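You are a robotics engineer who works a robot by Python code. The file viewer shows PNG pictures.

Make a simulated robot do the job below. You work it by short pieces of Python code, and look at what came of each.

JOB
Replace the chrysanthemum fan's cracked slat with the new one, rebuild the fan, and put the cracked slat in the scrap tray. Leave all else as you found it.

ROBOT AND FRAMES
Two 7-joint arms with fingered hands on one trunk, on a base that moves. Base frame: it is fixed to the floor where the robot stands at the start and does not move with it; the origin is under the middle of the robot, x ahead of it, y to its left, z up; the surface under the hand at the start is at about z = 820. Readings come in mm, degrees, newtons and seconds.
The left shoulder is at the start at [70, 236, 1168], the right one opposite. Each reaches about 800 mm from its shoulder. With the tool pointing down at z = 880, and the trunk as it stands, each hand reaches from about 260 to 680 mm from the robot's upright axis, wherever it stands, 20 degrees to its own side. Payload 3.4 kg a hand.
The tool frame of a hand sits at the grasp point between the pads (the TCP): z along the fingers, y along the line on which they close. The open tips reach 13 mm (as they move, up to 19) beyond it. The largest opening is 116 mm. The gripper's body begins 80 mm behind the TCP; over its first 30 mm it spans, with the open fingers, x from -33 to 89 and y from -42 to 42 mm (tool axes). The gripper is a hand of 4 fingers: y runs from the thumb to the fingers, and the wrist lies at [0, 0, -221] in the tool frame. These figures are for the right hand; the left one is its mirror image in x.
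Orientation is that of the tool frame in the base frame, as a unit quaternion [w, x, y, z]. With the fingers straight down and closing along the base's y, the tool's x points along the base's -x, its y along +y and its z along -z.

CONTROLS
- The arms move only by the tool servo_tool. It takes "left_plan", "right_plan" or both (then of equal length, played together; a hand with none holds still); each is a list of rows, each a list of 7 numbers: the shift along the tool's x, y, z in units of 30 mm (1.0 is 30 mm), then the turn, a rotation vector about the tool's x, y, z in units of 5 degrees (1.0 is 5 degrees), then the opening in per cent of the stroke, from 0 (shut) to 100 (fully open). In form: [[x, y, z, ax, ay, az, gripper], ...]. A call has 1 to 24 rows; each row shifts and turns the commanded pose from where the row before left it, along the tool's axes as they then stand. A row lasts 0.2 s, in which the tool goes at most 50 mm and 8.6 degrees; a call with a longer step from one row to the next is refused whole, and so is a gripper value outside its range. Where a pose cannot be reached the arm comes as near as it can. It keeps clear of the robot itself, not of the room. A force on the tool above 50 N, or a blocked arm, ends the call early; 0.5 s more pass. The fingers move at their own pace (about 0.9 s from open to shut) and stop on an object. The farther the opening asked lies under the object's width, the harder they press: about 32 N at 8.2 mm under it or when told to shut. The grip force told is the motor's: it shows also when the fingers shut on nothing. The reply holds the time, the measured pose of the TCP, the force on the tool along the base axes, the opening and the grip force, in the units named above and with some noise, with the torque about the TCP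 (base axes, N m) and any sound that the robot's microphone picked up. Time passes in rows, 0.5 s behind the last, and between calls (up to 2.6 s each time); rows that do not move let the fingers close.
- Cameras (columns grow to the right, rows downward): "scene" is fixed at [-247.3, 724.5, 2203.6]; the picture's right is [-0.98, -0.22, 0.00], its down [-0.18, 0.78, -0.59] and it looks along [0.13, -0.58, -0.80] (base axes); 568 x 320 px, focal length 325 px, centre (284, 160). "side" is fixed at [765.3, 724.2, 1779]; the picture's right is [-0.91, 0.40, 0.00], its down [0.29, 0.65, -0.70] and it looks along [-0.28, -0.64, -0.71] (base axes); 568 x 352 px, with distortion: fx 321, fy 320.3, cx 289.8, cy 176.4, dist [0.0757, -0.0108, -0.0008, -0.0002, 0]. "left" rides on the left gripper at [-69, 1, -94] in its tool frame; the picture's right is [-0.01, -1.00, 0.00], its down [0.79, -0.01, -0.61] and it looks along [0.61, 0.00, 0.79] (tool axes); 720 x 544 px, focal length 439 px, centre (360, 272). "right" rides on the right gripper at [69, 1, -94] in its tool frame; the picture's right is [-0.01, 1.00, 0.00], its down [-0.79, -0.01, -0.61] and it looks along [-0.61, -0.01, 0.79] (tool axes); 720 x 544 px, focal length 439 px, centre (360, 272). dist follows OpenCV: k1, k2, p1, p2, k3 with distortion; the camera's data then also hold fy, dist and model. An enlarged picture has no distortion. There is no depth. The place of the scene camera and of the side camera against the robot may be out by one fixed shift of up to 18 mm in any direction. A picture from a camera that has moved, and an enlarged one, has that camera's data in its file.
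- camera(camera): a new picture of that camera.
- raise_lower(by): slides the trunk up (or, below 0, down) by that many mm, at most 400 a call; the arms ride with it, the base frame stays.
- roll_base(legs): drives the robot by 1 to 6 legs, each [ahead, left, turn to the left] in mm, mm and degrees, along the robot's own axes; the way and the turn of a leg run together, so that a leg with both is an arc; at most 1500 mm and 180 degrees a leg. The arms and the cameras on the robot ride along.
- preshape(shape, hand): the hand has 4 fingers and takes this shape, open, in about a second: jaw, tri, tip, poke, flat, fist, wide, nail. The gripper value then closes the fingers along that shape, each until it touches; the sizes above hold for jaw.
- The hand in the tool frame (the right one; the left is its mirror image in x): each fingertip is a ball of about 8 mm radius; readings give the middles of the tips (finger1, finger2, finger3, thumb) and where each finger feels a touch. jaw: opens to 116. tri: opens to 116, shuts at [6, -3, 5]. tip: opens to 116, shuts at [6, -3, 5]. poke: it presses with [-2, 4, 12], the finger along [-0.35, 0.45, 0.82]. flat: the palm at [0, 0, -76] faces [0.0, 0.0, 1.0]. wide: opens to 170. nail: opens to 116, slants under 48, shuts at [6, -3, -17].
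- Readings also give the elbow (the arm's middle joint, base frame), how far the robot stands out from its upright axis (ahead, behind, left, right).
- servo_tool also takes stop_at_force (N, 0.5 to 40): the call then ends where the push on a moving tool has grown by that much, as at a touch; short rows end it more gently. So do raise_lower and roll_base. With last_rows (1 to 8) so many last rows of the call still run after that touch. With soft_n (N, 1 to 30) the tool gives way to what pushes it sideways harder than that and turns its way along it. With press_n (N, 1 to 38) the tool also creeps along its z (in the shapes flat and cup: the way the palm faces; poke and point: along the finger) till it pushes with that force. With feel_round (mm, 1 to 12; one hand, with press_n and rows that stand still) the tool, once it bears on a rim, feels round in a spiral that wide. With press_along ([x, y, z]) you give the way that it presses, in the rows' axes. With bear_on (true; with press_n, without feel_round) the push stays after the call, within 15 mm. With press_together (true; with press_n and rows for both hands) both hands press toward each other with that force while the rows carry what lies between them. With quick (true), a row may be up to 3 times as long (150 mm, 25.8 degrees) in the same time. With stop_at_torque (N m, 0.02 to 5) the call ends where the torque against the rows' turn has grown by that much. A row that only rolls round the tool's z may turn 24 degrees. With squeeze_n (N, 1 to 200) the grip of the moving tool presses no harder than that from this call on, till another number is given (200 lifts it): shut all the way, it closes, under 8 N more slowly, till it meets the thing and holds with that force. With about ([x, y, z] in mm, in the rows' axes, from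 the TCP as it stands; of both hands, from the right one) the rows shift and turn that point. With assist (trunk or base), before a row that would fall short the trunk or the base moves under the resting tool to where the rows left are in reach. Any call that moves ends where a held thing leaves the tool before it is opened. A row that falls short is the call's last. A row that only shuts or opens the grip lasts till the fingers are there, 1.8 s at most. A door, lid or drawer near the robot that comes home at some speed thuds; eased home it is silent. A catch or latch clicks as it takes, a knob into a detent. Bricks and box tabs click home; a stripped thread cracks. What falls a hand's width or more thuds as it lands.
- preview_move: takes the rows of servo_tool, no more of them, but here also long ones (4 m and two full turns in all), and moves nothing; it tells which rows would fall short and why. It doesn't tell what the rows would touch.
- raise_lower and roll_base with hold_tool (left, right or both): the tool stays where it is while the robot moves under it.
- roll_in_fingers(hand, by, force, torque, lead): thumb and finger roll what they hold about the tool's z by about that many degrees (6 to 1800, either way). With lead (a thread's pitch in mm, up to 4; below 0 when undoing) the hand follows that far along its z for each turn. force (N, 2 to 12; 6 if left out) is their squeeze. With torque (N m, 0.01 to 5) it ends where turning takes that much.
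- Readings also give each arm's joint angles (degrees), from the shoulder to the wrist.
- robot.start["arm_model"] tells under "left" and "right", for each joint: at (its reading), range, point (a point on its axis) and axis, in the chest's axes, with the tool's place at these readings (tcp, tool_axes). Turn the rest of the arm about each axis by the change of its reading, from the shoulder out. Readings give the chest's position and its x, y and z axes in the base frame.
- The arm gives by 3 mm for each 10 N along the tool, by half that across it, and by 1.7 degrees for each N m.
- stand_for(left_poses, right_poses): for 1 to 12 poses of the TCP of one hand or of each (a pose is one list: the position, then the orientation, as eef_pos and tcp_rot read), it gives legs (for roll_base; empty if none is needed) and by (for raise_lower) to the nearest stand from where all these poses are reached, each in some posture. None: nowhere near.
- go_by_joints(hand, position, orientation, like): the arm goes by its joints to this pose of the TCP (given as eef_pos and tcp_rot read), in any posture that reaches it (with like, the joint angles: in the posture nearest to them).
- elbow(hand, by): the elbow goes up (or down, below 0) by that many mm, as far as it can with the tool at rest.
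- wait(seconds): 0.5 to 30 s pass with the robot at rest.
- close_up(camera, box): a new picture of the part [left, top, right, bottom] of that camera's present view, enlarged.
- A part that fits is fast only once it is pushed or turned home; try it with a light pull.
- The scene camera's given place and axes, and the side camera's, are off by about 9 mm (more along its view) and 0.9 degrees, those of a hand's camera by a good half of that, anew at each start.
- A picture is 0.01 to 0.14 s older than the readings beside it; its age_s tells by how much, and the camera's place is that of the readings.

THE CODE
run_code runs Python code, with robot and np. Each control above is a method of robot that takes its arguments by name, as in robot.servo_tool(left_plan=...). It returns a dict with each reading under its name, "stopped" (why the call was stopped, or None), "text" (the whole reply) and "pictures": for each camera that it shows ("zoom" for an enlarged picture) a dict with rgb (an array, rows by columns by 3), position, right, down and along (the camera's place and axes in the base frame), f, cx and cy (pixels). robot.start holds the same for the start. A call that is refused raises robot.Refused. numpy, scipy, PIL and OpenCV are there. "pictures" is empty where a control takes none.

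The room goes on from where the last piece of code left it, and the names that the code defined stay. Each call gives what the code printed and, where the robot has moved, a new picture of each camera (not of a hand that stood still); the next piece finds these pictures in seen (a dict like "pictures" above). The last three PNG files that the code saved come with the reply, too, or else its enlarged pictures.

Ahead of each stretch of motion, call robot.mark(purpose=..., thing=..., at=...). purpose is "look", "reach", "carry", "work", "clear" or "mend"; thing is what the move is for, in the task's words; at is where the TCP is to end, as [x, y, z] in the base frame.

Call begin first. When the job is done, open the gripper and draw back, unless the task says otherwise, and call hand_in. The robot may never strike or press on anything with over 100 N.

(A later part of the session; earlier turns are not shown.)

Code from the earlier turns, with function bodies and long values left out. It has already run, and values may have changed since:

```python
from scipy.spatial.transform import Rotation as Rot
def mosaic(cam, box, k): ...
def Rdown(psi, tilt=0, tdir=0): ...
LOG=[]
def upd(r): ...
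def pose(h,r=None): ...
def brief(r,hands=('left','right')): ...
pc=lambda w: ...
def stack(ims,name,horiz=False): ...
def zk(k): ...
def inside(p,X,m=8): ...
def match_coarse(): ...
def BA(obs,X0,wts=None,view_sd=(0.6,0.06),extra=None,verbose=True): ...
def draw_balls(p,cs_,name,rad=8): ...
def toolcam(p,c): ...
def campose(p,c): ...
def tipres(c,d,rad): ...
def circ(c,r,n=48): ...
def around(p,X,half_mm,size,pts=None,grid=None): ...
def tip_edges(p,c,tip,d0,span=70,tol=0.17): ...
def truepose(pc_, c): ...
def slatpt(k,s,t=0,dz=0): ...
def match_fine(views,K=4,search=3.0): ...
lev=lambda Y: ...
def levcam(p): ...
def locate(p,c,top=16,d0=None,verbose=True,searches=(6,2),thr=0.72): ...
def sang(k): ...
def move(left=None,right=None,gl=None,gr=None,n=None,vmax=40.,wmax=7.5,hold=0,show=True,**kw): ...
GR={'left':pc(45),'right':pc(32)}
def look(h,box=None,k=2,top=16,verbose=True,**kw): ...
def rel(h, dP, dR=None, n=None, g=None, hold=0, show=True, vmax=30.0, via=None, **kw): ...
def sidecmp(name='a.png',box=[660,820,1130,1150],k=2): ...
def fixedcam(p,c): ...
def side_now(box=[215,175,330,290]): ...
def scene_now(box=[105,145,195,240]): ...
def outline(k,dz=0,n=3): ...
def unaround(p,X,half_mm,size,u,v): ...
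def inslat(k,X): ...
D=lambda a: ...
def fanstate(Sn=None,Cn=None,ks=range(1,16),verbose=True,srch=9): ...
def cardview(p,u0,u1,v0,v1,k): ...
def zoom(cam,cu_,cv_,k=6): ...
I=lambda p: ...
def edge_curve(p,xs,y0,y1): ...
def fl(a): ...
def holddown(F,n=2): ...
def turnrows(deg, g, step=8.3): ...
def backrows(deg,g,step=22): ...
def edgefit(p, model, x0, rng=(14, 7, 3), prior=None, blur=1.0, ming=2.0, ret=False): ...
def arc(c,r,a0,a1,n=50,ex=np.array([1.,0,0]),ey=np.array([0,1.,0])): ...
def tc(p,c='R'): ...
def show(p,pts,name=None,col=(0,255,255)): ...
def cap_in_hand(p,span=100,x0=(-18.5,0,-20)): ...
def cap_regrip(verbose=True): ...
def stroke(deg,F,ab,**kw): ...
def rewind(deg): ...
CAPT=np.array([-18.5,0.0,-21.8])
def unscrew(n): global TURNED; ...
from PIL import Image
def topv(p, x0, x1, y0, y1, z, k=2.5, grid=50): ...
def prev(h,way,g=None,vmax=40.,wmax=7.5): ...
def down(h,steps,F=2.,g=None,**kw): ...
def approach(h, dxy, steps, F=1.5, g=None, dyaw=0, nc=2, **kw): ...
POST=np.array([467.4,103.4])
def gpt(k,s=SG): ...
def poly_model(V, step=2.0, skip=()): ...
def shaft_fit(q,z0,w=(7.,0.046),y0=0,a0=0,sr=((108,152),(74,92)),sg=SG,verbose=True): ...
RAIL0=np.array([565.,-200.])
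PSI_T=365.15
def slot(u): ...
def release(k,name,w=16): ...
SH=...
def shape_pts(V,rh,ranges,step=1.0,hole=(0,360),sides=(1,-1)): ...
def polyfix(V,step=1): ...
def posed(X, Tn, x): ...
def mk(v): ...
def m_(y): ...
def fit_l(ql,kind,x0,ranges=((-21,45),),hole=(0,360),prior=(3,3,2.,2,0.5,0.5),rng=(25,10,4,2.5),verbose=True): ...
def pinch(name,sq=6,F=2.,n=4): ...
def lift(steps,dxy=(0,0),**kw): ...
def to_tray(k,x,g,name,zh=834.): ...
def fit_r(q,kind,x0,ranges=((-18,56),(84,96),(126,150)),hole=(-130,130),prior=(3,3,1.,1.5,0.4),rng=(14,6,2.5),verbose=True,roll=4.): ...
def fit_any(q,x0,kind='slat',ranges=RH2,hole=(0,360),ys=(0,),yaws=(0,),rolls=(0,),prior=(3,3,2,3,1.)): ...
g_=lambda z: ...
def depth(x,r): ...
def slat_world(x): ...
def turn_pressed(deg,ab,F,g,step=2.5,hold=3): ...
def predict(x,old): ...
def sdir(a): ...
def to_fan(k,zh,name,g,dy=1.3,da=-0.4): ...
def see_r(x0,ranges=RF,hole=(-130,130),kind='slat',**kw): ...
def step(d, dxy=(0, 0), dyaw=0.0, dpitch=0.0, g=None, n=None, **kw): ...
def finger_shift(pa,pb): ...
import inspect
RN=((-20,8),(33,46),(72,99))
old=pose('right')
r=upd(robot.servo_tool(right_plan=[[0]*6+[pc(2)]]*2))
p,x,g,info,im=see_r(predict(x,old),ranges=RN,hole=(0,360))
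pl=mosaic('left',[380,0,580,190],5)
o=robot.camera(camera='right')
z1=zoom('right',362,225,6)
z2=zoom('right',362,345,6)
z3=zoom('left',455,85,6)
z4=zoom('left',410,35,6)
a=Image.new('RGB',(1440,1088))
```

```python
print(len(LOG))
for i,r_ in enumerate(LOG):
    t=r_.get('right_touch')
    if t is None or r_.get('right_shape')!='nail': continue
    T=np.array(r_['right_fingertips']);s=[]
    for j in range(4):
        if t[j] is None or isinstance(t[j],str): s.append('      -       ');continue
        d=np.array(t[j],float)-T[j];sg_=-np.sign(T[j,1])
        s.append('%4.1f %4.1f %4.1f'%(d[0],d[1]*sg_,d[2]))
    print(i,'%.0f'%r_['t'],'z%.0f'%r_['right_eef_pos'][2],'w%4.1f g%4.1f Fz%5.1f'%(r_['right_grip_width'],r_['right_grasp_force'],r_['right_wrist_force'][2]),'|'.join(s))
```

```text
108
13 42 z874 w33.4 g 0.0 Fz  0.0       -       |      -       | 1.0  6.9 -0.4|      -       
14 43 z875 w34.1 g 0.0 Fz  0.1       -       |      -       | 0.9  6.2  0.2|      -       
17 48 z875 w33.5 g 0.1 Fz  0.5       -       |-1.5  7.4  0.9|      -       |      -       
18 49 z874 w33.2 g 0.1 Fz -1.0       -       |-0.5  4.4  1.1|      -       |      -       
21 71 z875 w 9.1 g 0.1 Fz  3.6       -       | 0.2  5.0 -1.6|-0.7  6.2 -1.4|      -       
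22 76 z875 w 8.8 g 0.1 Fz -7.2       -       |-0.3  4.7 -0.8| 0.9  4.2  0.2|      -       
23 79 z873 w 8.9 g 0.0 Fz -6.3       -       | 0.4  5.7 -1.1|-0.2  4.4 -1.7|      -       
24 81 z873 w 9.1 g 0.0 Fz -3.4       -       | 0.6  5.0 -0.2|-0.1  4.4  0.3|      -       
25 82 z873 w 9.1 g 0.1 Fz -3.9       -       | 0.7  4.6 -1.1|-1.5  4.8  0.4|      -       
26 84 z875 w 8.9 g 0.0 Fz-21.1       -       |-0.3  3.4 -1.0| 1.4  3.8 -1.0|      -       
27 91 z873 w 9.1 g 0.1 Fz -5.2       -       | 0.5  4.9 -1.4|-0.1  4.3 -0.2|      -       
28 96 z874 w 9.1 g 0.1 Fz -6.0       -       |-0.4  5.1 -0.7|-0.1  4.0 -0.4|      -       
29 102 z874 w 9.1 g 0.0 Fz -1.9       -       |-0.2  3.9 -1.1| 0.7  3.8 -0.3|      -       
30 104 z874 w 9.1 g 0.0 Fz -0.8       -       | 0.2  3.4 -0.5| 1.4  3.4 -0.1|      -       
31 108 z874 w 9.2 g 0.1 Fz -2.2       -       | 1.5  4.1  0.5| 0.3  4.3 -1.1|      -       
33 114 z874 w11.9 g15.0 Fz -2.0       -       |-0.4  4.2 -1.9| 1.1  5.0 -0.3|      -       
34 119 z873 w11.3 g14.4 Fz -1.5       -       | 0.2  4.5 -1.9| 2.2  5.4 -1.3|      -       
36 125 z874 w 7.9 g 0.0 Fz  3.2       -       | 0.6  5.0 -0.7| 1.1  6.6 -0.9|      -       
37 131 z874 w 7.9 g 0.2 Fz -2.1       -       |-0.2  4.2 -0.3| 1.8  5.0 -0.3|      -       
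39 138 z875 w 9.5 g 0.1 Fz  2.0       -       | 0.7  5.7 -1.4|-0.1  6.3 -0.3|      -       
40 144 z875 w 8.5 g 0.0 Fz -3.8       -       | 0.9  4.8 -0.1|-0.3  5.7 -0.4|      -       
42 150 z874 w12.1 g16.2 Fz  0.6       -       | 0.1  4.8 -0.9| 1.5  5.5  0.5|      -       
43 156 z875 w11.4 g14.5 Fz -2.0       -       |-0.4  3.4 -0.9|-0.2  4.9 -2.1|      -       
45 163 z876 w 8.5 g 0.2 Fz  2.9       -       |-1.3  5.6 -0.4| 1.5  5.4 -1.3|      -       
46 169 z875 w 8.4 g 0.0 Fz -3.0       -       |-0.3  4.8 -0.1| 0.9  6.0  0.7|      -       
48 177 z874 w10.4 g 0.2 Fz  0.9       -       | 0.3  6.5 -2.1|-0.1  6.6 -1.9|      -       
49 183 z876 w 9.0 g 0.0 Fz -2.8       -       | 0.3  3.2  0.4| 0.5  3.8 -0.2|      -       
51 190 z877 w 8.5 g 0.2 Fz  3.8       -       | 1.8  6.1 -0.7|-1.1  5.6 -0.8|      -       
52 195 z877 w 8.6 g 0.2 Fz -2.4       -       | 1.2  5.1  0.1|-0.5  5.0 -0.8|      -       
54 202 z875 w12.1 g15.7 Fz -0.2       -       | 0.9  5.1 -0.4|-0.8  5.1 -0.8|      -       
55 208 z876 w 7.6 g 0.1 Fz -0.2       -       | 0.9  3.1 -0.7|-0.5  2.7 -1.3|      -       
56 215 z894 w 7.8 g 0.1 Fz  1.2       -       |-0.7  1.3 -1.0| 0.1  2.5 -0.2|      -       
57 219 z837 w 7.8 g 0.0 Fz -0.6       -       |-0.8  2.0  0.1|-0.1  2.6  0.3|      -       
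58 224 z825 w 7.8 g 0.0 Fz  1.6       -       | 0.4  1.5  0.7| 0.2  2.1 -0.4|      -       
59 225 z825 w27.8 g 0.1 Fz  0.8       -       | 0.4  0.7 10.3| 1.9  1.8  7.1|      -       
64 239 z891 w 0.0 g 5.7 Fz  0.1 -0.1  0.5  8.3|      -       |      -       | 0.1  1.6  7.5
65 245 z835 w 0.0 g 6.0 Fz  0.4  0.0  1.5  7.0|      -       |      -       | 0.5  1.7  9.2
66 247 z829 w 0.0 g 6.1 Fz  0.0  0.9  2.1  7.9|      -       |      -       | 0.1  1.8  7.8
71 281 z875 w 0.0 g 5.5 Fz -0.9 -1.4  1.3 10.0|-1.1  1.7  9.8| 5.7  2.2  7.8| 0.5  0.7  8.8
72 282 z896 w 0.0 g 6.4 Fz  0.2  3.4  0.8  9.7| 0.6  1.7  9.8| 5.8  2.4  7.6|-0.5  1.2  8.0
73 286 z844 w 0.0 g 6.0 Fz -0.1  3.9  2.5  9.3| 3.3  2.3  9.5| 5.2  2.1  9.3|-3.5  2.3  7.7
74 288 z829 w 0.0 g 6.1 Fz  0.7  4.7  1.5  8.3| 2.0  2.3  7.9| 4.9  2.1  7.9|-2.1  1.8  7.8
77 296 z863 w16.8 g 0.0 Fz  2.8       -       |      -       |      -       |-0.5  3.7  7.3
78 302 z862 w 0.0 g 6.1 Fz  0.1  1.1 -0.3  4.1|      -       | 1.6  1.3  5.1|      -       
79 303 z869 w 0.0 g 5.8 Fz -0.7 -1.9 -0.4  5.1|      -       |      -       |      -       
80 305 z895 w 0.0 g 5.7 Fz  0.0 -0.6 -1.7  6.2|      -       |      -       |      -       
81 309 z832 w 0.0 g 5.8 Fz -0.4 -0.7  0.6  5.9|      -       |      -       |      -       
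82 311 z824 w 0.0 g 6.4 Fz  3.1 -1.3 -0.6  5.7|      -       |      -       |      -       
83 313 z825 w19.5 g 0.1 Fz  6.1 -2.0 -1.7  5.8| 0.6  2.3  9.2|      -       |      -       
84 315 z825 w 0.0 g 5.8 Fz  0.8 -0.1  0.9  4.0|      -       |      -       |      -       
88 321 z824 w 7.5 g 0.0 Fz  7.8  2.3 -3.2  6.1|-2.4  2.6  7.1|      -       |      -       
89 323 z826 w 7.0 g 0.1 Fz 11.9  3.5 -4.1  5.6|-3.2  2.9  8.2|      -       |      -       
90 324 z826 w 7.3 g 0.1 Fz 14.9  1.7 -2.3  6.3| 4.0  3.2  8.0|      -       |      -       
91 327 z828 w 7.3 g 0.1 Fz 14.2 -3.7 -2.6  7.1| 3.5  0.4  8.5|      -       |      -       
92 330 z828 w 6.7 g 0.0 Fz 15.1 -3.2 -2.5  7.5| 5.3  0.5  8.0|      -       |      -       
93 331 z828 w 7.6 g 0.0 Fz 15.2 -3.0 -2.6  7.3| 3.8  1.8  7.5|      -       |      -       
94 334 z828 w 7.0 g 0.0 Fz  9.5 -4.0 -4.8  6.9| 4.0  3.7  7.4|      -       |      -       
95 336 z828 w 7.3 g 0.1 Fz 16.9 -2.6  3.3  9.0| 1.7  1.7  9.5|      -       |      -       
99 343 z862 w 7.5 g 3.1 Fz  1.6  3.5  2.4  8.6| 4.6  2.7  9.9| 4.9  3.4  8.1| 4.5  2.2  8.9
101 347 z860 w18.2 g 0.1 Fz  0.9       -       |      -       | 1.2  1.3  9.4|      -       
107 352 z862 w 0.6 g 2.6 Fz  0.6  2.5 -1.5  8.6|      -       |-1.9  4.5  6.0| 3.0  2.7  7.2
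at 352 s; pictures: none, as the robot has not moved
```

```python
for i in list(range(62,108)):
    r_=LOG[i]
    print(i,'%.0f'%r_['t'],np.round(r_['right_eef_pos'],1).tolist(),'w%.1f g%.1f'%(r_['right_grip_width'],r_['right_grasp_force']),[t[1:] for t in r_['right_fingertips']],r_.get('right_mean force'))
print(SH['guard']['V'].round(1).tolist())
print(robot.start.keys())
```

```text
62 237 [450.2, 96.8, 868.8] w4.8 g0.1 [[13.2, -16.6], [9.0, -16.9], [-9.5, -18.0], [-10.2, -17.2]] None
63 238 [450.1, 96.5, 869.9] w0.0 g5.8 [[11.4, -17.2], [8.2, -15.8], [-7.8, -16.5], [-8.8, -15.9]] [-1.33, 1.77, 4.39]
64 239 [449.7, 97.1, 891.1] w0.0 g5.7 [[11.1, -16.0], [5.5, -17.7], [-6.0, -17.5], [-6.8, -16.6]] None
65 245 [443.5, 9.0, 834.8] w0.0 g6.0 [[11.0, -16.6], [5.5, -17.7], [-6.0, -17.5], [-7.9, -17.2]] None
66 247 [444.0, 10.6, 828.9] w0.0 g6.1 [[11.0, -16.6], [5.5, -17.7], [-6.0, -17.5], [-7.9, -17.2]] None
67 253 [444.1, 10.6, 828.8] w19.4 g0.1 [[18.3, -17.0], [18.2, -16.1], [-17.6, -16.7], [-17.9, -18.1]] [-0.16, 0.06, -0.07]
68 260 [504.0, 15.3, 876.7] w16.2 g0.0 [[16.1, -16.6], [15.5, -17.5], [-16.1, -16.4], [-16.8, -16.7]] None
69 277 [505.6, 17.1, 866.5] w16.2 g0.0 [[16.1, -16.6], [15.5, -17.5], [-16.7, -18.3], [-16.1, -17.2]] None
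70 279 [506.9, 17.0, 869.4] w2.0 g5.7 [[13.7, -14.9], [12.3, -14.8], [-9.4, -14.5], [-11.5, -15.1]] [0.65, 1.26, 11.67]
71 281 [507.9, 17.3, 875.2] w0.0 g5.5 [[12.7, -14.4], [12.2, -14.4], [-9.4, -14.5], [-9.7, -14.9]] None
72 282 [507.5, 18.1, 895.9] w0.0 g6.4 [[13.3, -14.7], [12.2, -14.4], [-9.4, -14.5], [-9.7, -14.9]] None
73 286 [585.5, -225.9, 843.6] w0.0 g6.0 [[13.4, -15.3], [11.4, -15.4], [-9.9, -15.1], [-10.4, -13.5]] None
74 288 [586.9, -226.9, 828.7] w0.0 g6.1 [[13.3, -14.3], [12.2, -14.0], [-8.9, -15.1], [-9.9, -14.6]] None
75 290 [588.0, -225.7, 829.2] w16.5 g0.1 [[15.3, -16.6], [16.5, -17.0], [-15.7, -16.4], [-15.8, -16.6]] [0.08, 0.1, 0.39]
76 293 [517.0, 22.8, 873.9] w16.5 g0.0 [[15.3, -16.6], [16.5, -17.0], [-15.7, -16.4], [-15.8, -16.6]] None
77 296 [518.3, 24.1, 863.3] w16.8 g0.0 [[15.3, -16.6], [16.5, -17.0], [-16.6, -18.1], [-17.4, -16.5]] None
78 302 [518.9, 24.2, 862.0] w0.0 g6.1 [[4.6, -18.4], [3.2, -20.2], [-6.4, -19.2], [-4.7, -18.6]] [0.14, 0.06, 1.29]
79 303 [519.4, 24.1, 869.1] w0.0 g5.8 [[4.6, -18.4], [3.8, -18.9], [-6.3, -18.9], [-4.2, -18.8]] None
80 305 [519.1, 23.8, 894.6] w0.0 g5.7 [[4.1, -19.5], [3.8, -18.9], [-6.3, -18.9], [-4.4, -18.8]] None
81 309 [588.8, -265.3, 832.0] w0.0 g5.8 [[4.1, -19.5], [3.8, -18.9], [-6.3, -18.9], [-4.4, -18.8]] None
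82 311 [590.3, -263.0, 824.1] w0.0 g6.4 [[4.1, -19.5], [3.8, -18.9], [-6.3, -18.9], [-4.4, -18.8]] None
83 313 [590.1, -264.1, 825.0] w19.5 g0.1 [[20.4, -16.7], [17.1, -19.7], [-17.4, -18.6], [-17.2, -17.8]] [-0.13, 0.92, 3.44]
84 315 [590.2, -264.5, 825.3] w0.0 g5.8 [[5.2, -17.9], [6.2, -19.8], [-5.0, -18.3], [-8.2, -18.4]] [0.06, -0.26, 1.97]
85 316 [621.3, -278.3, 827.7] w0.0 g6.1 [[5.2, -17.9], [7.8, -18.7], [-4.7, -17.3], [-8.2, -18.4]] None
86 318 [620.1, -278.6, 825.3] w0.0 g5.9 [[5.2, -17.9], [5.8, -18.2], [-5.1, -17.6], [-8.2, -18.4]] None
87 319 [620.3, -277.8, 824.3] w0.0 g4.3 [[5.2, -17.9], [7.2, -19.9], [-5.1, -17.6], [-7.5, -17.7]] [0.54, 0.31, 1.93]
88 321 [619.4, -277.5, 824.1] w7.5 g0.0 [[13.3, -17.3], [9.8, -19.2], [-10.4, -16.5], [-11.9, -16.9]] [-1.36, 1.31, 5.13]
89 323 [619.7, -275.5, 825.7] w7.0 g0.1 [[11.9, -16.4], [9.8, -19.2], [-10.4, -16.5], [-11.9, -16.9]] [-0.59, -0.19, 12.64]
90 324 [619.1, -274.9, 825.6] w7.3 g0.1 [[12.5, -18.6], [9.8, -19.2], [-10.4, -16.5], [-11.9, -16.9]] [-1.31, -0.52, 14.7]
91 327 [621.9, -275.2, 827.9] w7.3 g0.1 [[11.2, -18.2], [11.8, -18.3], [-10.4, -16.5], [-11.9, -16.9]] [-1.19, 1.05, 14.5]
92 330 [625.9, -282.1, 828.5] w6.7 g0.0 [[11.2, -18.2], [12.2, -16.8], [-10.4, -16.5], [-11.9, -16.9]] [2.14, 2.17, 15.12]
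93 331 [626.4, -288.3, 828.2] w7.6 g0.0 [[11.2, -18.2], [13.2, -16.8], [-10.4, -16.5], [-11.9, -16.9]] [3.51, 2.6, 13.62]
94 334 [618.6, -291.7, 828.2] w7.0 g0.0 [[11.9, -15.7], [11.4, -16.8], [-10.4, -16.5], [-11.9, -16.9]] [1.05, 2.45, 9.0]
95 336 [618.5, -298.1, 827.8] w7.3 g0.1 [[10.2, -18.4], [11.2, -18.1], [-10.4, -16.5], [-11.9, -16.9]] [0.99, -0.28, 16.17]
96 338 [617.5, -297.1, 843.3] w11.4 g0.0 [[13.6, -16.7], [14.8, -16.7], [-13.6, -17.0], [-13.8, -17.5]] None
97 341 [529.8, 32.2, 869.2] w17.1 g0.1 [[16.6, -17.2], [17.1, -16.0], [-17.4, -17.8], [-16.8, -18.2]] None
98 342 [529.6, 30.6, 861.2] w17.1 g0.0 [[16.6, -17.2], [17.1, -16.0], [-17.4, -17.8], [-16.8, -18.2]] None
99 343 [529.9, 30.8, 861.7] w7.5 g3.1 [[14.4, -17.2], [11.3, -17.2], [-11.3, -16.5], [-12.9, -17.5]] [0.44, 0.46, 1.57]
100 345 [529.9, 30.7, 861.6] w0.0 g2.5 [[6.4, -18.0], [4.9, -17.7], [-3.6, -17.6], [-6.6, -18.1]] [-0.26, -0.11, 3.56]
101 347 [530.4, 32.8, 860.0] w18.2 g0.1 [[17.4, -16.5], [16.9, -16.9], [-16.4, -16.9], [-17.6, -17.8]] None
102 347 [530.3, 32.9, 860.3] w18.2 g0.0 [[17.4, -16.5], [16.9, -16.9], [-16.4, -16.9], [-17.6, -17.8]] None
103 348 [530.6, 32.2, 862.3] w18.2 g0.1 [[17.4, -16.5], [16.9, -16.9], [-16.4, -16.9], [-17.6, -17.8]] None
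104 349 [495.1, 74.7, 865.4] w10.0 g0.0 [[13.0, -17.0], [13.0, -17.7], [-13.9, -16.3], [-14.1, -17.3]] None
105 350 [493.7, 75.3, 862.1] w9.7 g0.0 [[13.0, -17.0], [13.0, -17.7], [-13.4, -17.1], [-12.7, -16.8]] None
106 351 [494.2, 74.7, 861.5] w9.7 g0.0 [[13.0, -17.0], [13.0, -17.7], [-13.4, -17.1], [-12.7, -16.8]] None
107 352 [494.6, 75.1, 861.5] w0.6 g2.6 [[8.5, -18.5], [7.9, -17.7], [-8.3, -17.7], [-7.8, -18.1]] [0.26, 0.58, 0.9]
[[-20.3, 1.6], [-17.6, 5.9], [-10.2, 8.7], [3.2, 8.6], [31.7, 7.0], [61.7, 7.0], [195.0, 13.8]]
dict_keys(['stopped', 'text', 't', 'left_eef_pos', 'left_tcp_rot', 'left_wrist_force', 'left_wrist_torque', 'left_grip_width', 'left_grasp_force', 'left_shape', 'left_fingertips', 'left_joint angles', 'left_elbow', 'right_eef_pos', 'right_tcp_rot', 'right_wrist_force', 'right_wrist_torque', 'right_grip_width', 'right_grasp_force', 'right_shape', 'right_fingertips', 'right_joint angles', 'right_elbow', 'trunk travel left (down, up)', 'robot x, y, heading', 'stands out', 'chest position', 'chest axes', 'pictures', 'arm_model'])
at 352 s; pictures: none, as the robot has not moved
```

```python
old=pose('right');P,R=old
robot.mark(purpose='carry',thing='slat 14: off the post',at=[P[0],P[1],P[2]+3.5])
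pl0=pl
r=step(-3.5,n=2);brief(r,('right',))
p,x,g,info,im=see_r(x,ranges=RN,hole=(0,360))
depth(x,r)
pl=mosaic('left',[380,0,580,190],5);stack([im.crop((0,500,750,1450)),I(pl)],'/tmp/b.png',True)
```

```text
t 352.4 stopped None
  right [494.8  76.2 864.2] yaw -49.44 z [0.005, -0.003, -1.0] F [0.6, 2.1, -0.5] T [0.03, 0.01, -0.01] w 0.0 g 2.1
    tips [[18.9, 8.5, -18.5], [-19.4, 7.9, -17.7], [-18.9, -9.4, -18.2], [18.9, -7.7, -16.7]] q [76.2, 2.4, -91.4, 88.4, -103.9, 87.7, 56.0]
  | right_touch: [[21.1, 9.1, -10.3], -, [-22.8, -4.6, -11.7], [21.6, -4.4, -9.8]]
  | right joints allow a turn about the tool's z of: [120.0, -230.0]
  hole [-36.96   3.17 -10.83] yaw -0.25 pitch 1.23 roll 1.9 | at grip y 3.01 z -11.63 {'n': 116, 'inl': 76, 'med': 0.69}
  tips in slat frame (s,t,z): [[56.0, 5.4, -6.6], [17.7, 4.6, -6.6], [18.3, -12.7, -6.5], [56.0, -10.8, -4.3]] depth [ 1.3  2.7 -5.5 -4.1]
at 352 s; pictures: scene, side, b.png
```

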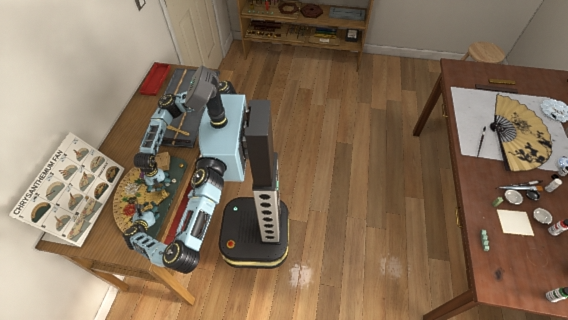

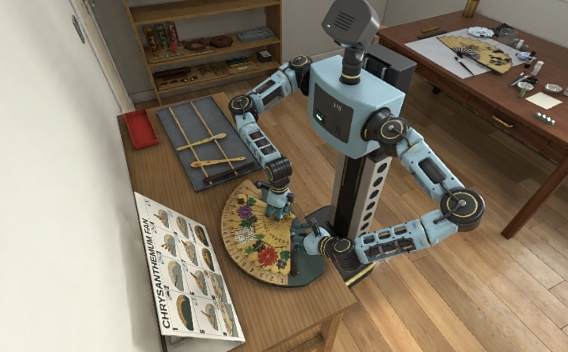

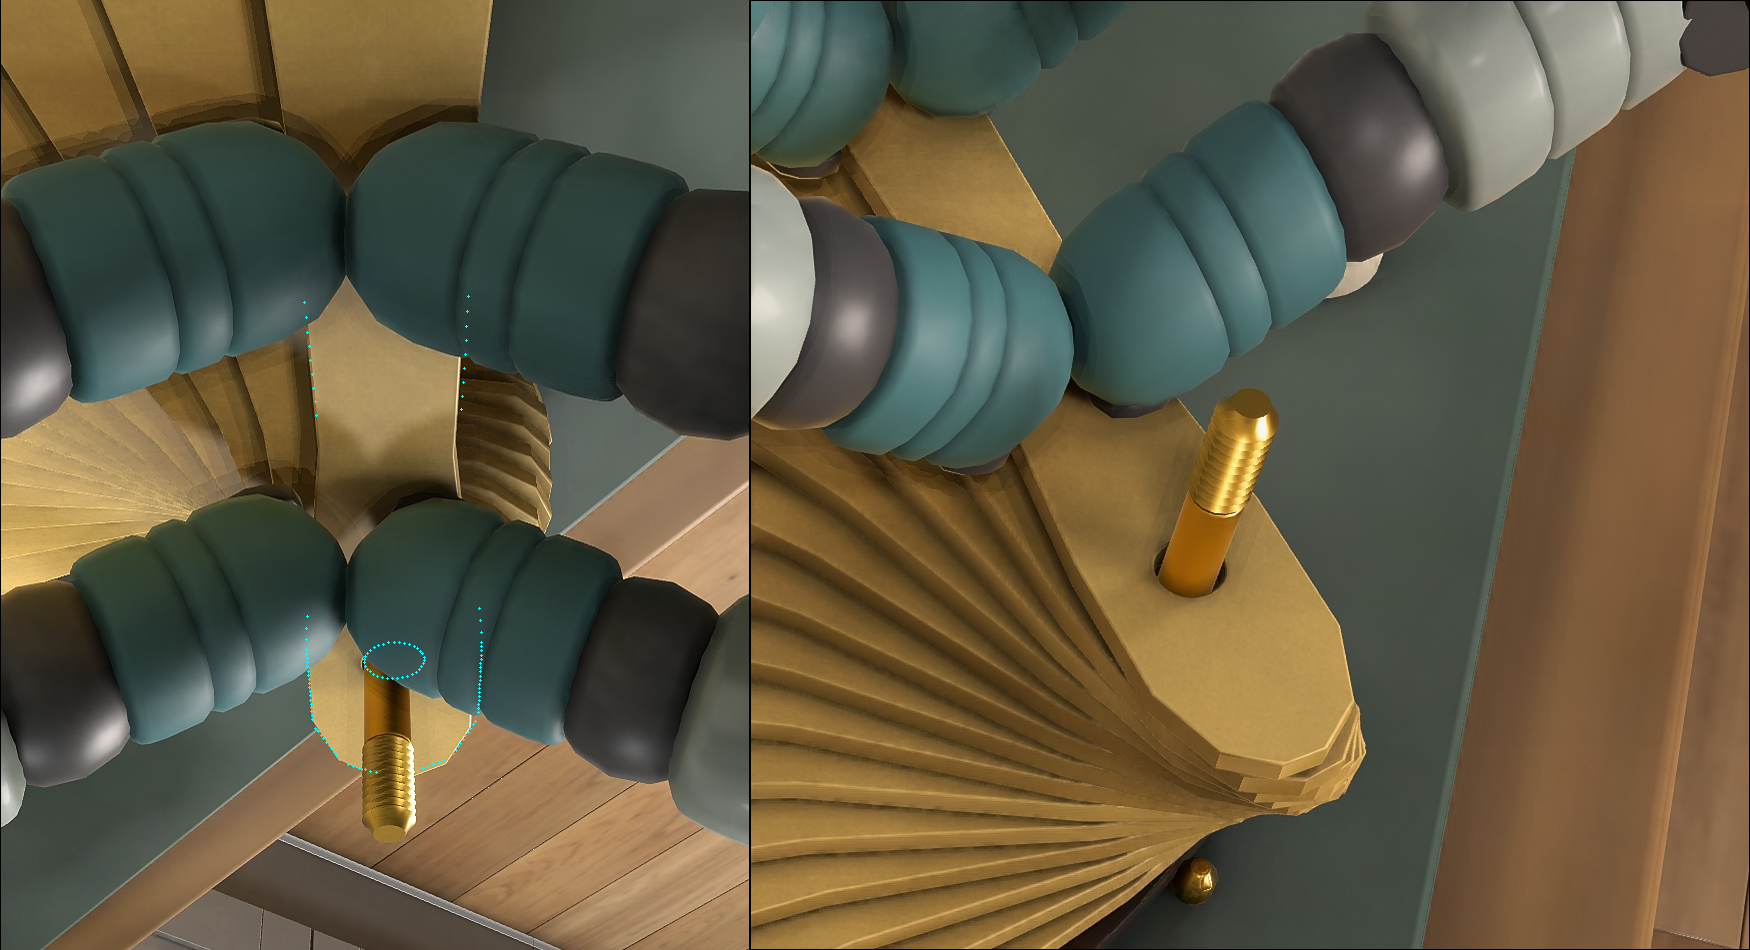

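```python
x0=np.array([-41.7,2.95,-8.0,-0.3,1.2,-1])
p,x,g,info,im=see_r(x0,ranges=((-20,-6),(33,43),(78,150)),hole=(0,0.1))
depth(x,r)
im.save('/tmp/a.png')
Sn=side_now();I(Sn).save('/tmp/b.png')
```

```text
  hole [-41.88   2.74  -7.94] yaw -0.05 pitch 1.27 roll -3.8 | at grip y 2.70 z -8.86 {'n': 85, 'inl': 80, 'med': 0.28}
  tips in slat frame (s,t,z): [[61.0, 6.4, -8.8], [22.7, 5.8, -8.9], [23.2, -11.4, -10.5], [61.0, -9.9, -8.1]] depth [ 0.3  1.1 -4.6 -3.1]
at 352 s; pictures: a.png, b.png
```

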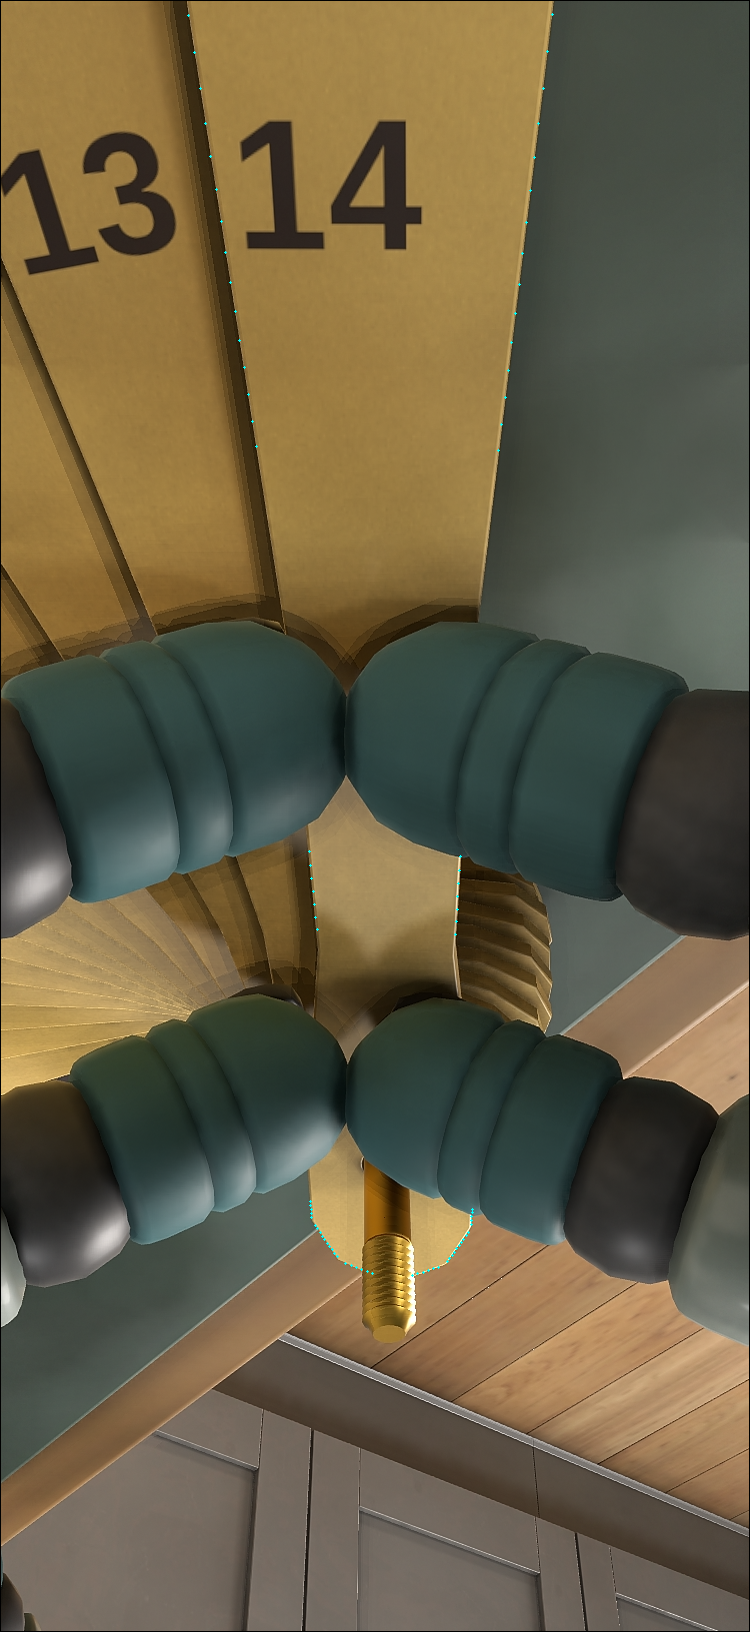

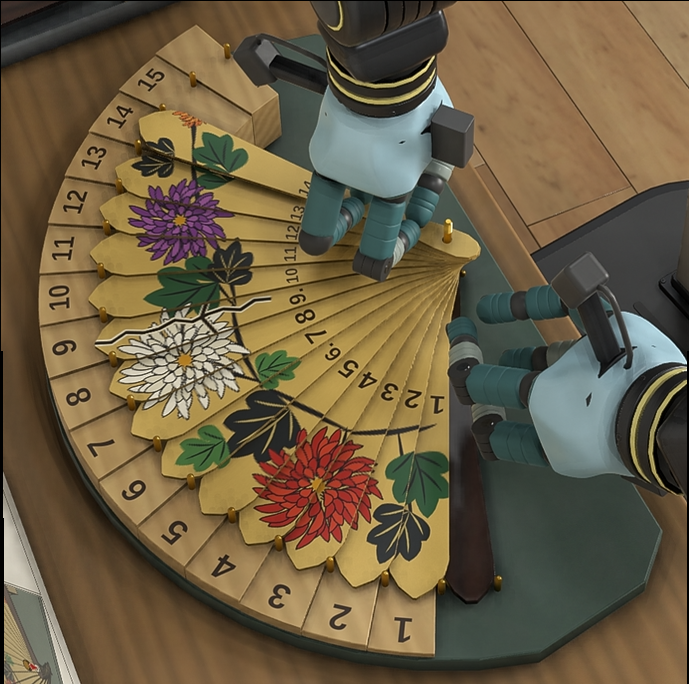

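```python
RG=((-20,-6),(33,43),(78,150))
old=pose('right');P,R=old
robot.mark(purpose='carry',thing='slat 14: off the post',at=[P[0],P[1],P[2]+28])
up=R.T@np.array([0,0,1.])
st=[2,3.5,4.5,5,5,4.5,3.5]
plan=[fl(np.r_[(up*d+(np.array([0,0.4,0]) if i==0 else 0))/30,0,0,0,GR['right']]) for i,d in enumerate(st)]
r=upd(robot.servo_tool(right_plan=plan));brief(r,('right',))
p,x,g,info,im=see_r(x,ranges=RG,hole=(0,0.1))
depth(x,r);slat_world(x)
pl=mosaic('left',[380,0,580,190],5);stack([im.crop((0,500,750,1450)),I(pl)],'/tmp/b.png',True)
```

```text
t 354.4 stopped None
  right [494.1  73.5 890.8] yaw -49.44 z [0.005, -0.003, -1.0] F [0.2, 0.5, 0.1] T [0.02, 0.0, -0.01] w 0.0 g 2.5
    tips [[19.7, 7.3, -17.9], [-19.4, 7.9, -17.7], [-19.7, -8.6, -18.5], [18.7, -6.2, -17.9]] q [78.6, 2.9, -89.1, 90.2, -101.6, 90.5, 56.8]
  | right joints allow a turn about the tool's z of: [130.0, -230.0]
  hole [ -9.47   1.5  -31.47] yaw 2.80 pitch 4.21 roll -28.9 | at grip y 1.96 z -32.16 {'n': 25, 'inl': 19, 'med': 0.41}
  tips in slat frame (s,t,z): [[28.3, -3.8, 15.8], [-10.6, -0.3, 14.7], [-11.6, -14.3, 6.0], [26.7, -15.5, 9.2]] depth [ 2.6  8.2 -6.1 -9. ]
  world: hole [486.63  79.8  922.21] dir -52.3 tilt [ 4.51 28.66]
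at 355 s; pictures: scene, right, side, b.png
```

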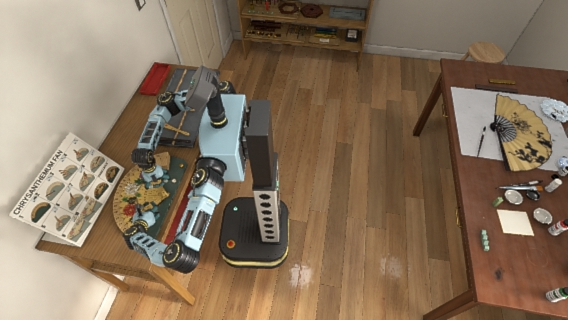

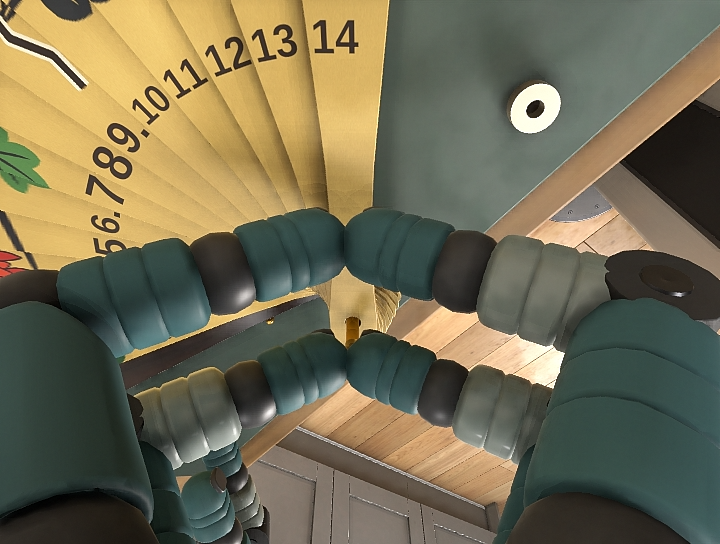

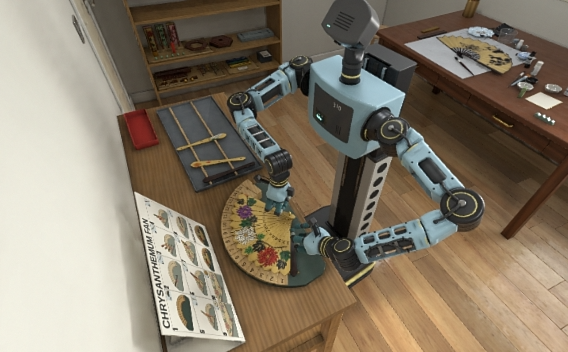

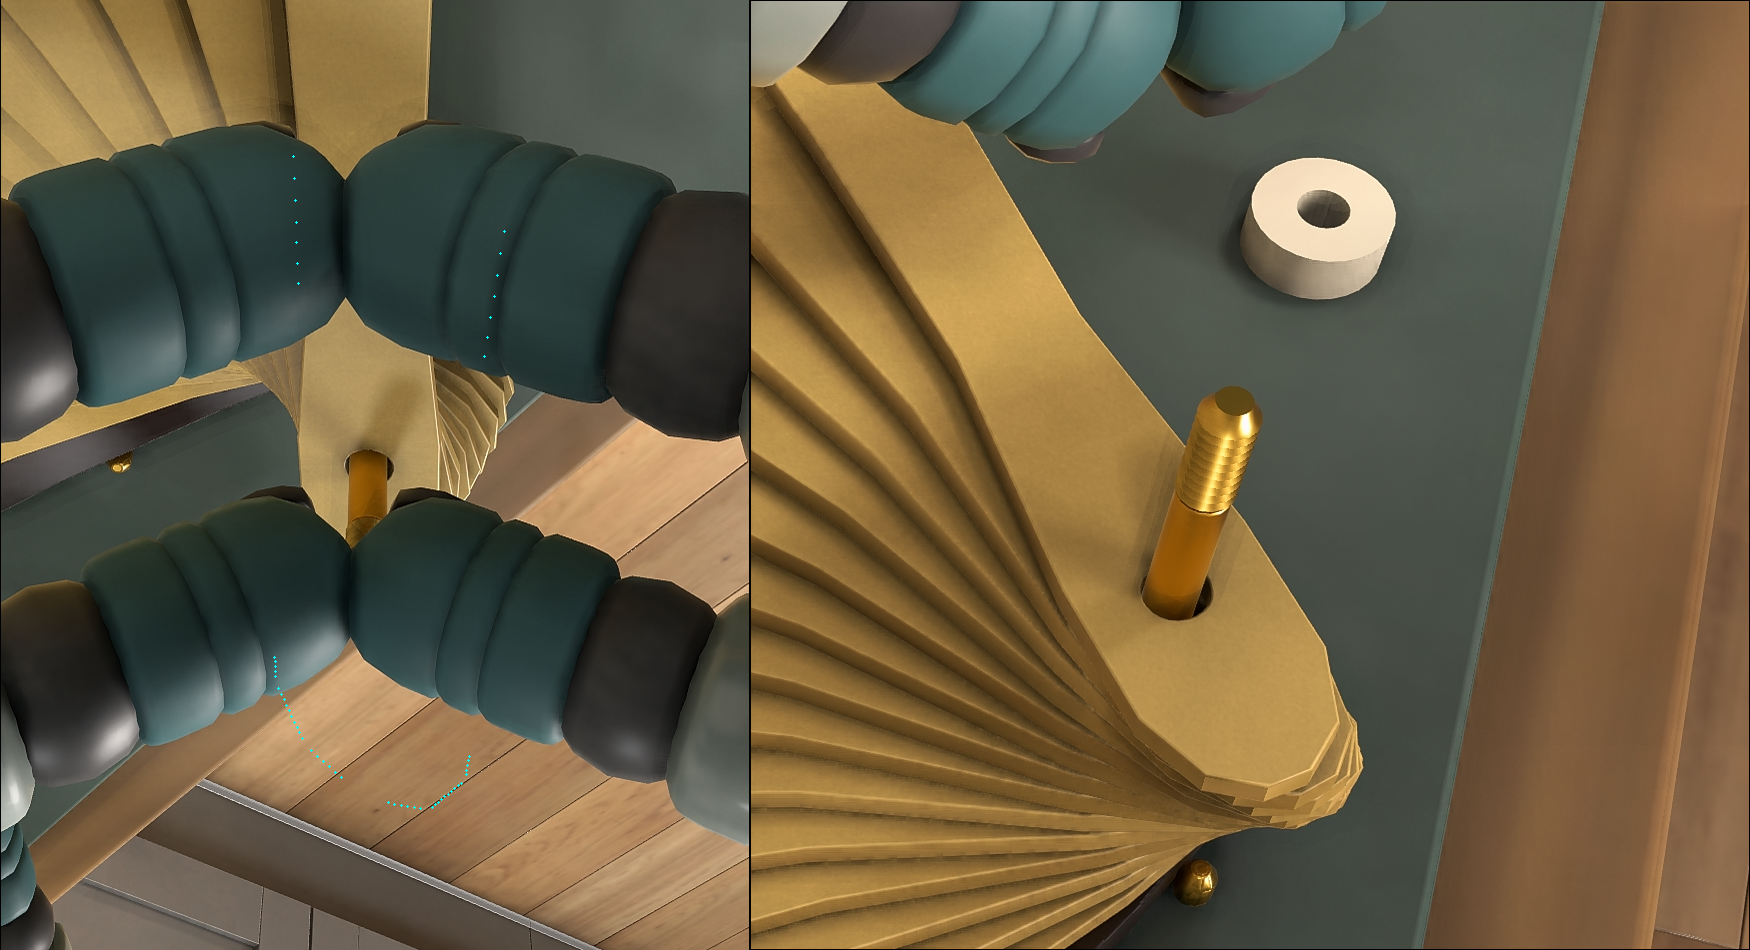

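```python
out,Sn,Cn=fanstate(ks=range(1,15))
I(Sn).save('/tmp/a.png')
for i in (21,24,26,33,34,36,37,42,48,54,55,56,57,58):
    r_=LOG[i];print(i,'w%.1f g%.1f'%(r_['right_grip_width'],r_['right_grasp_force']),r_['right_fingertips'][1:3],r_['right_touch'][1:3])
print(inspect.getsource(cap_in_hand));print(CAPT)
pl=mosaic('left',[380,0,500,90],6);q=tc(pl,'L') if False else pl
g_(pl).save('/tmp/b.png')
```

```text
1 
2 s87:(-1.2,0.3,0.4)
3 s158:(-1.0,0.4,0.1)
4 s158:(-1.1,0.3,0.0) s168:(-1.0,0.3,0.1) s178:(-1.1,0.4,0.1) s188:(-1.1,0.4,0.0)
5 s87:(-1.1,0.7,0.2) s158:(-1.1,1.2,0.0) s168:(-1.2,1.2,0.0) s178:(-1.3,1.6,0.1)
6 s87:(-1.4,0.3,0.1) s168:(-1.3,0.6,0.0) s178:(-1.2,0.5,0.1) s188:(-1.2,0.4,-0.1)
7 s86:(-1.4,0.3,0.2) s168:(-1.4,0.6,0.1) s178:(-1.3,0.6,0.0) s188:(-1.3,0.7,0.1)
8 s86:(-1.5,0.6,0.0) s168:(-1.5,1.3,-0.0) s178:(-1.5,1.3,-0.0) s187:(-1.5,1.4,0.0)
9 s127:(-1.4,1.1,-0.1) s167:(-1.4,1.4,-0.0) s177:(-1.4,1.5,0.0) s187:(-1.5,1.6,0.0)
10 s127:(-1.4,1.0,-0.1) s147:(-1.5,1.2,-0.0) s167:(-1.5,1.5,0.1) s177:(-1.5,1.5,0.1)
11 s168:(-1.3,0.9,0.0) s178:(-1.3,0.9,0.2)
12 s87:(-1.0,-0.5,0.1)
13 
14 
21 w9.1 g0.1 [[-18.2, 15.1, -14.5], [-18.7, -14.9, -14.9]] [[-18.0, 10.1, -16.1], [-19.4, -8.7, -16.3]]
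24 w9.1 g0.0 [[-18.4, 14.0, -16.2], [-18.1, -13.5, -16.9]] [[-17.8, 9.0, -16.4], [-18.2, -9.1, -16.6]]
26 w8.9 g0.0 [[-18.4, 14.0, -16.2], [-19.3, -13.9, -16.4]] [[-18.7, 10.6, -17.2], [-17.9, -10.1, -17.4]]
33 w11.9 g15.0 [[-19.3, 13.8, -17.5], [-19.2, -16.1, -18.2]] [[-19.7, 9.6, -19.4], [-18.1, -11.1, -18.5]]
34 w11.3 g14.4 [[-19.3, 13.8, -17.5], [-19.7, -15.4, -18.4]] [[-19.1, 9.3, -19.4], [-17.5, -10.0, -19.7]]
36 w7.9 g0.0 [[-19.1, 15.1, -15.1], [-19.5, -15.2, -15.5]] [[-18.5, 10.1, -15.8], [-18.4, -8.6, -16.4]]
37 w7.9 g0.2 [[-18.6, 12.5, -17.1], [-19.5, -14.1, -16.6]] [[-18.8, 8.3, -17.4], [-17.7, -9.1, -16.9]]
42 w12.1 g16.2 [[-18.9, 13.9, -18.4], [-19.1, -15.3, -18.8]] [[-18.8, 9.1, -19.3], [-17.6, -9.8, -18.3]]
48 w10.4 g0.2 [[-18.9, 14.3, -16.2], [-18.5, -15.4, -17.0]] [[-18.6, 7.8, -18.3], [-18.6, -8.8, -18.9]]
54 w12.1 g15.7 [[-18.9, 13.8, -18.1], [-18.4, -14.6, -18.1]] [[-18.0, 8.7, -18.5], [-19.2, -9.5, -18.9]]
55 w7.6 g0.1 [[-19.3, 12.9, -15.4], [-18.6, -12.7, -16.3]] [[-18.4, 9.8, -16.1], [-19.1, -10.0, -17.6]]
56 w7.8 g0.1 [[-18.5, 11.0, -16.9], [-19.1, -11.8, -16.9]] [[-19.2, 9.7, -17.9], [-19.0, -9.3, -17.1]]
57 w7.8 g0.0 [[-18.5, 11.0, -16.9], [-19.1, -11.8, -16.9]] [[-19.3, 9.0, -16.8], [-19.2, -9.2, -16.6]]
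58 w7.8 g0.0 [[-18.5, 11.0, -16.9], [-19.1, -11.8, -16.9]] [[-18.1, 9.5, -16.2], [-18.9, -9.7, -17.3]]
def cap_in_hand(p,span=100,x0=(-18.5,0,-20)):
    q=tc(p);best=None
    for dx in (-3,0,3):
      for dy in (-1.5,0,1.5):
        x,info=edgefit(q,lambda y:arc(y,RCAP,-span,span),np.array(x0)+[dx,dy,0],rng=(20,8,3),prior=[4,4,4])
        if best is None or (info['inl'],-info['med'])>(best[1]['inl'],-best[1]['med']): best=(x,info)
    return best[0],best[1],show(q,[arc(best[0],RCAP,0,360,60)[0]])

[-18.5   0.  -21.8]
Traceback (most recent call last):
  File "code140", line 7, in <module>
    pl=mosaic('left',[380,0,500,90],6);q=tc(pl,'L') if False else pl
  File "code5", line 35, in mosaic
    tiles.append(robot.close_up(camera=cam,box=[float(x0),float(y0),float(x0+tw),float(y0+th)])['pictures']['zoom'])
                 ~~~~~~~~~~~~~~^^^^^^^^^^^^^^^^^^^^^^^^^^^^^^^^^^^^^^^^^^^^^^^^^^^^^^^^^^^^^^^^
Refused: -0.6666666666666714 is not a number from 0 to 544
at 355 s; pictures: a.png
```

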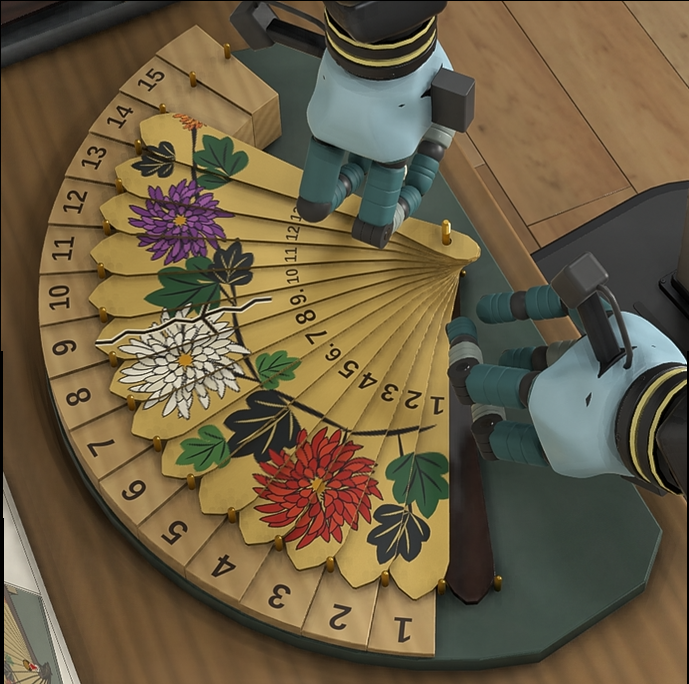

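```python
pL=mosaic('left',[180,150,560,420],3);g_(pL).save('/tmp/a.png')
Sn=side_now([270,215,330,265]);I(Sn).resize((1080,900)).save('/tmp/b.png')
Rx=lambda a:Rot.from_rotvec([np.radians(a),0,0]).as_matrix()
Ry=lambda a:Rot.from_rotvec([0,np.radians(a),0]).as_matrix()
RHO=12.
Rg=lambda psi,rho=None:Rdown(psi)@Rx(RHO if rho is None else rho)
P,R=pose('right')
for k in (14,9):
    G=POST+43*D(sang(k))[:2]
    prev('right',[(np.r_[G,900],Rg(sang(k))),(np.r_[G,zk(k)+6],Rg(sang(k)))])
for u in (200,486):
    S=RAIL0+u*D(PSI_T-90)[:2]
    prev('right',[(np.r_[P[:2],905],Rg(-45)),(np.r_[S,900],Rg(PSI_T)),(np.r_[S,838],Rg(PSI_T))])
print([round(zk(k),1) for k in range(8,17)])
```

```text
4 every row is in reach
right fingertips at the last pose, as now bent (base frame): [[499.0, 50.0, 896.0], [474.0, 79.0, 896.0], [485.0, 89.0, 899.0], [509.0, 59.0, 898.0]]
9 every row is in reach
right fingertips at the last pose, as now bent (base frame): [[527.0, 86.0, 883.0], [489.0, 91.0, 884.0], [491.0, 106.0, 887.0], [529.0, 100.0, 886.0]]
17 every row is in reach
right fingertips at the last pose, as now bent (base frame): [[601.0, -407.0, 854.0], [563.0, -411.0, 854.0], [562.0, -396.0, 857.0], [600.0, -394.0, 857.0]]
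24 right hand would fall short: row 24 (row 24: the arm is stretched; short by 8.0 mm and 0.0 degrees; the last pose is in reach with the trunk moved by -50.0 mm; with assist the robot looks for a place from which the rows are in reach)
right fingertips at the last pose, as now bent (base frame): [[626.0, -692.0, 853.0], [588.0, -695.0, 853.0], [587.0, -681.0, 856.0], [625.0, -678.0, 856.0]]
[np.float64(858.2), np.float64(860.6), np.float64(863.0), np.float64(865.4), np.float64(867.8), np.float64(870.2), np.float64(872.6), np.float64(875.0), np.float64(877.4)]
at 355 s; pictures: scene, side, a.png, b.png
```

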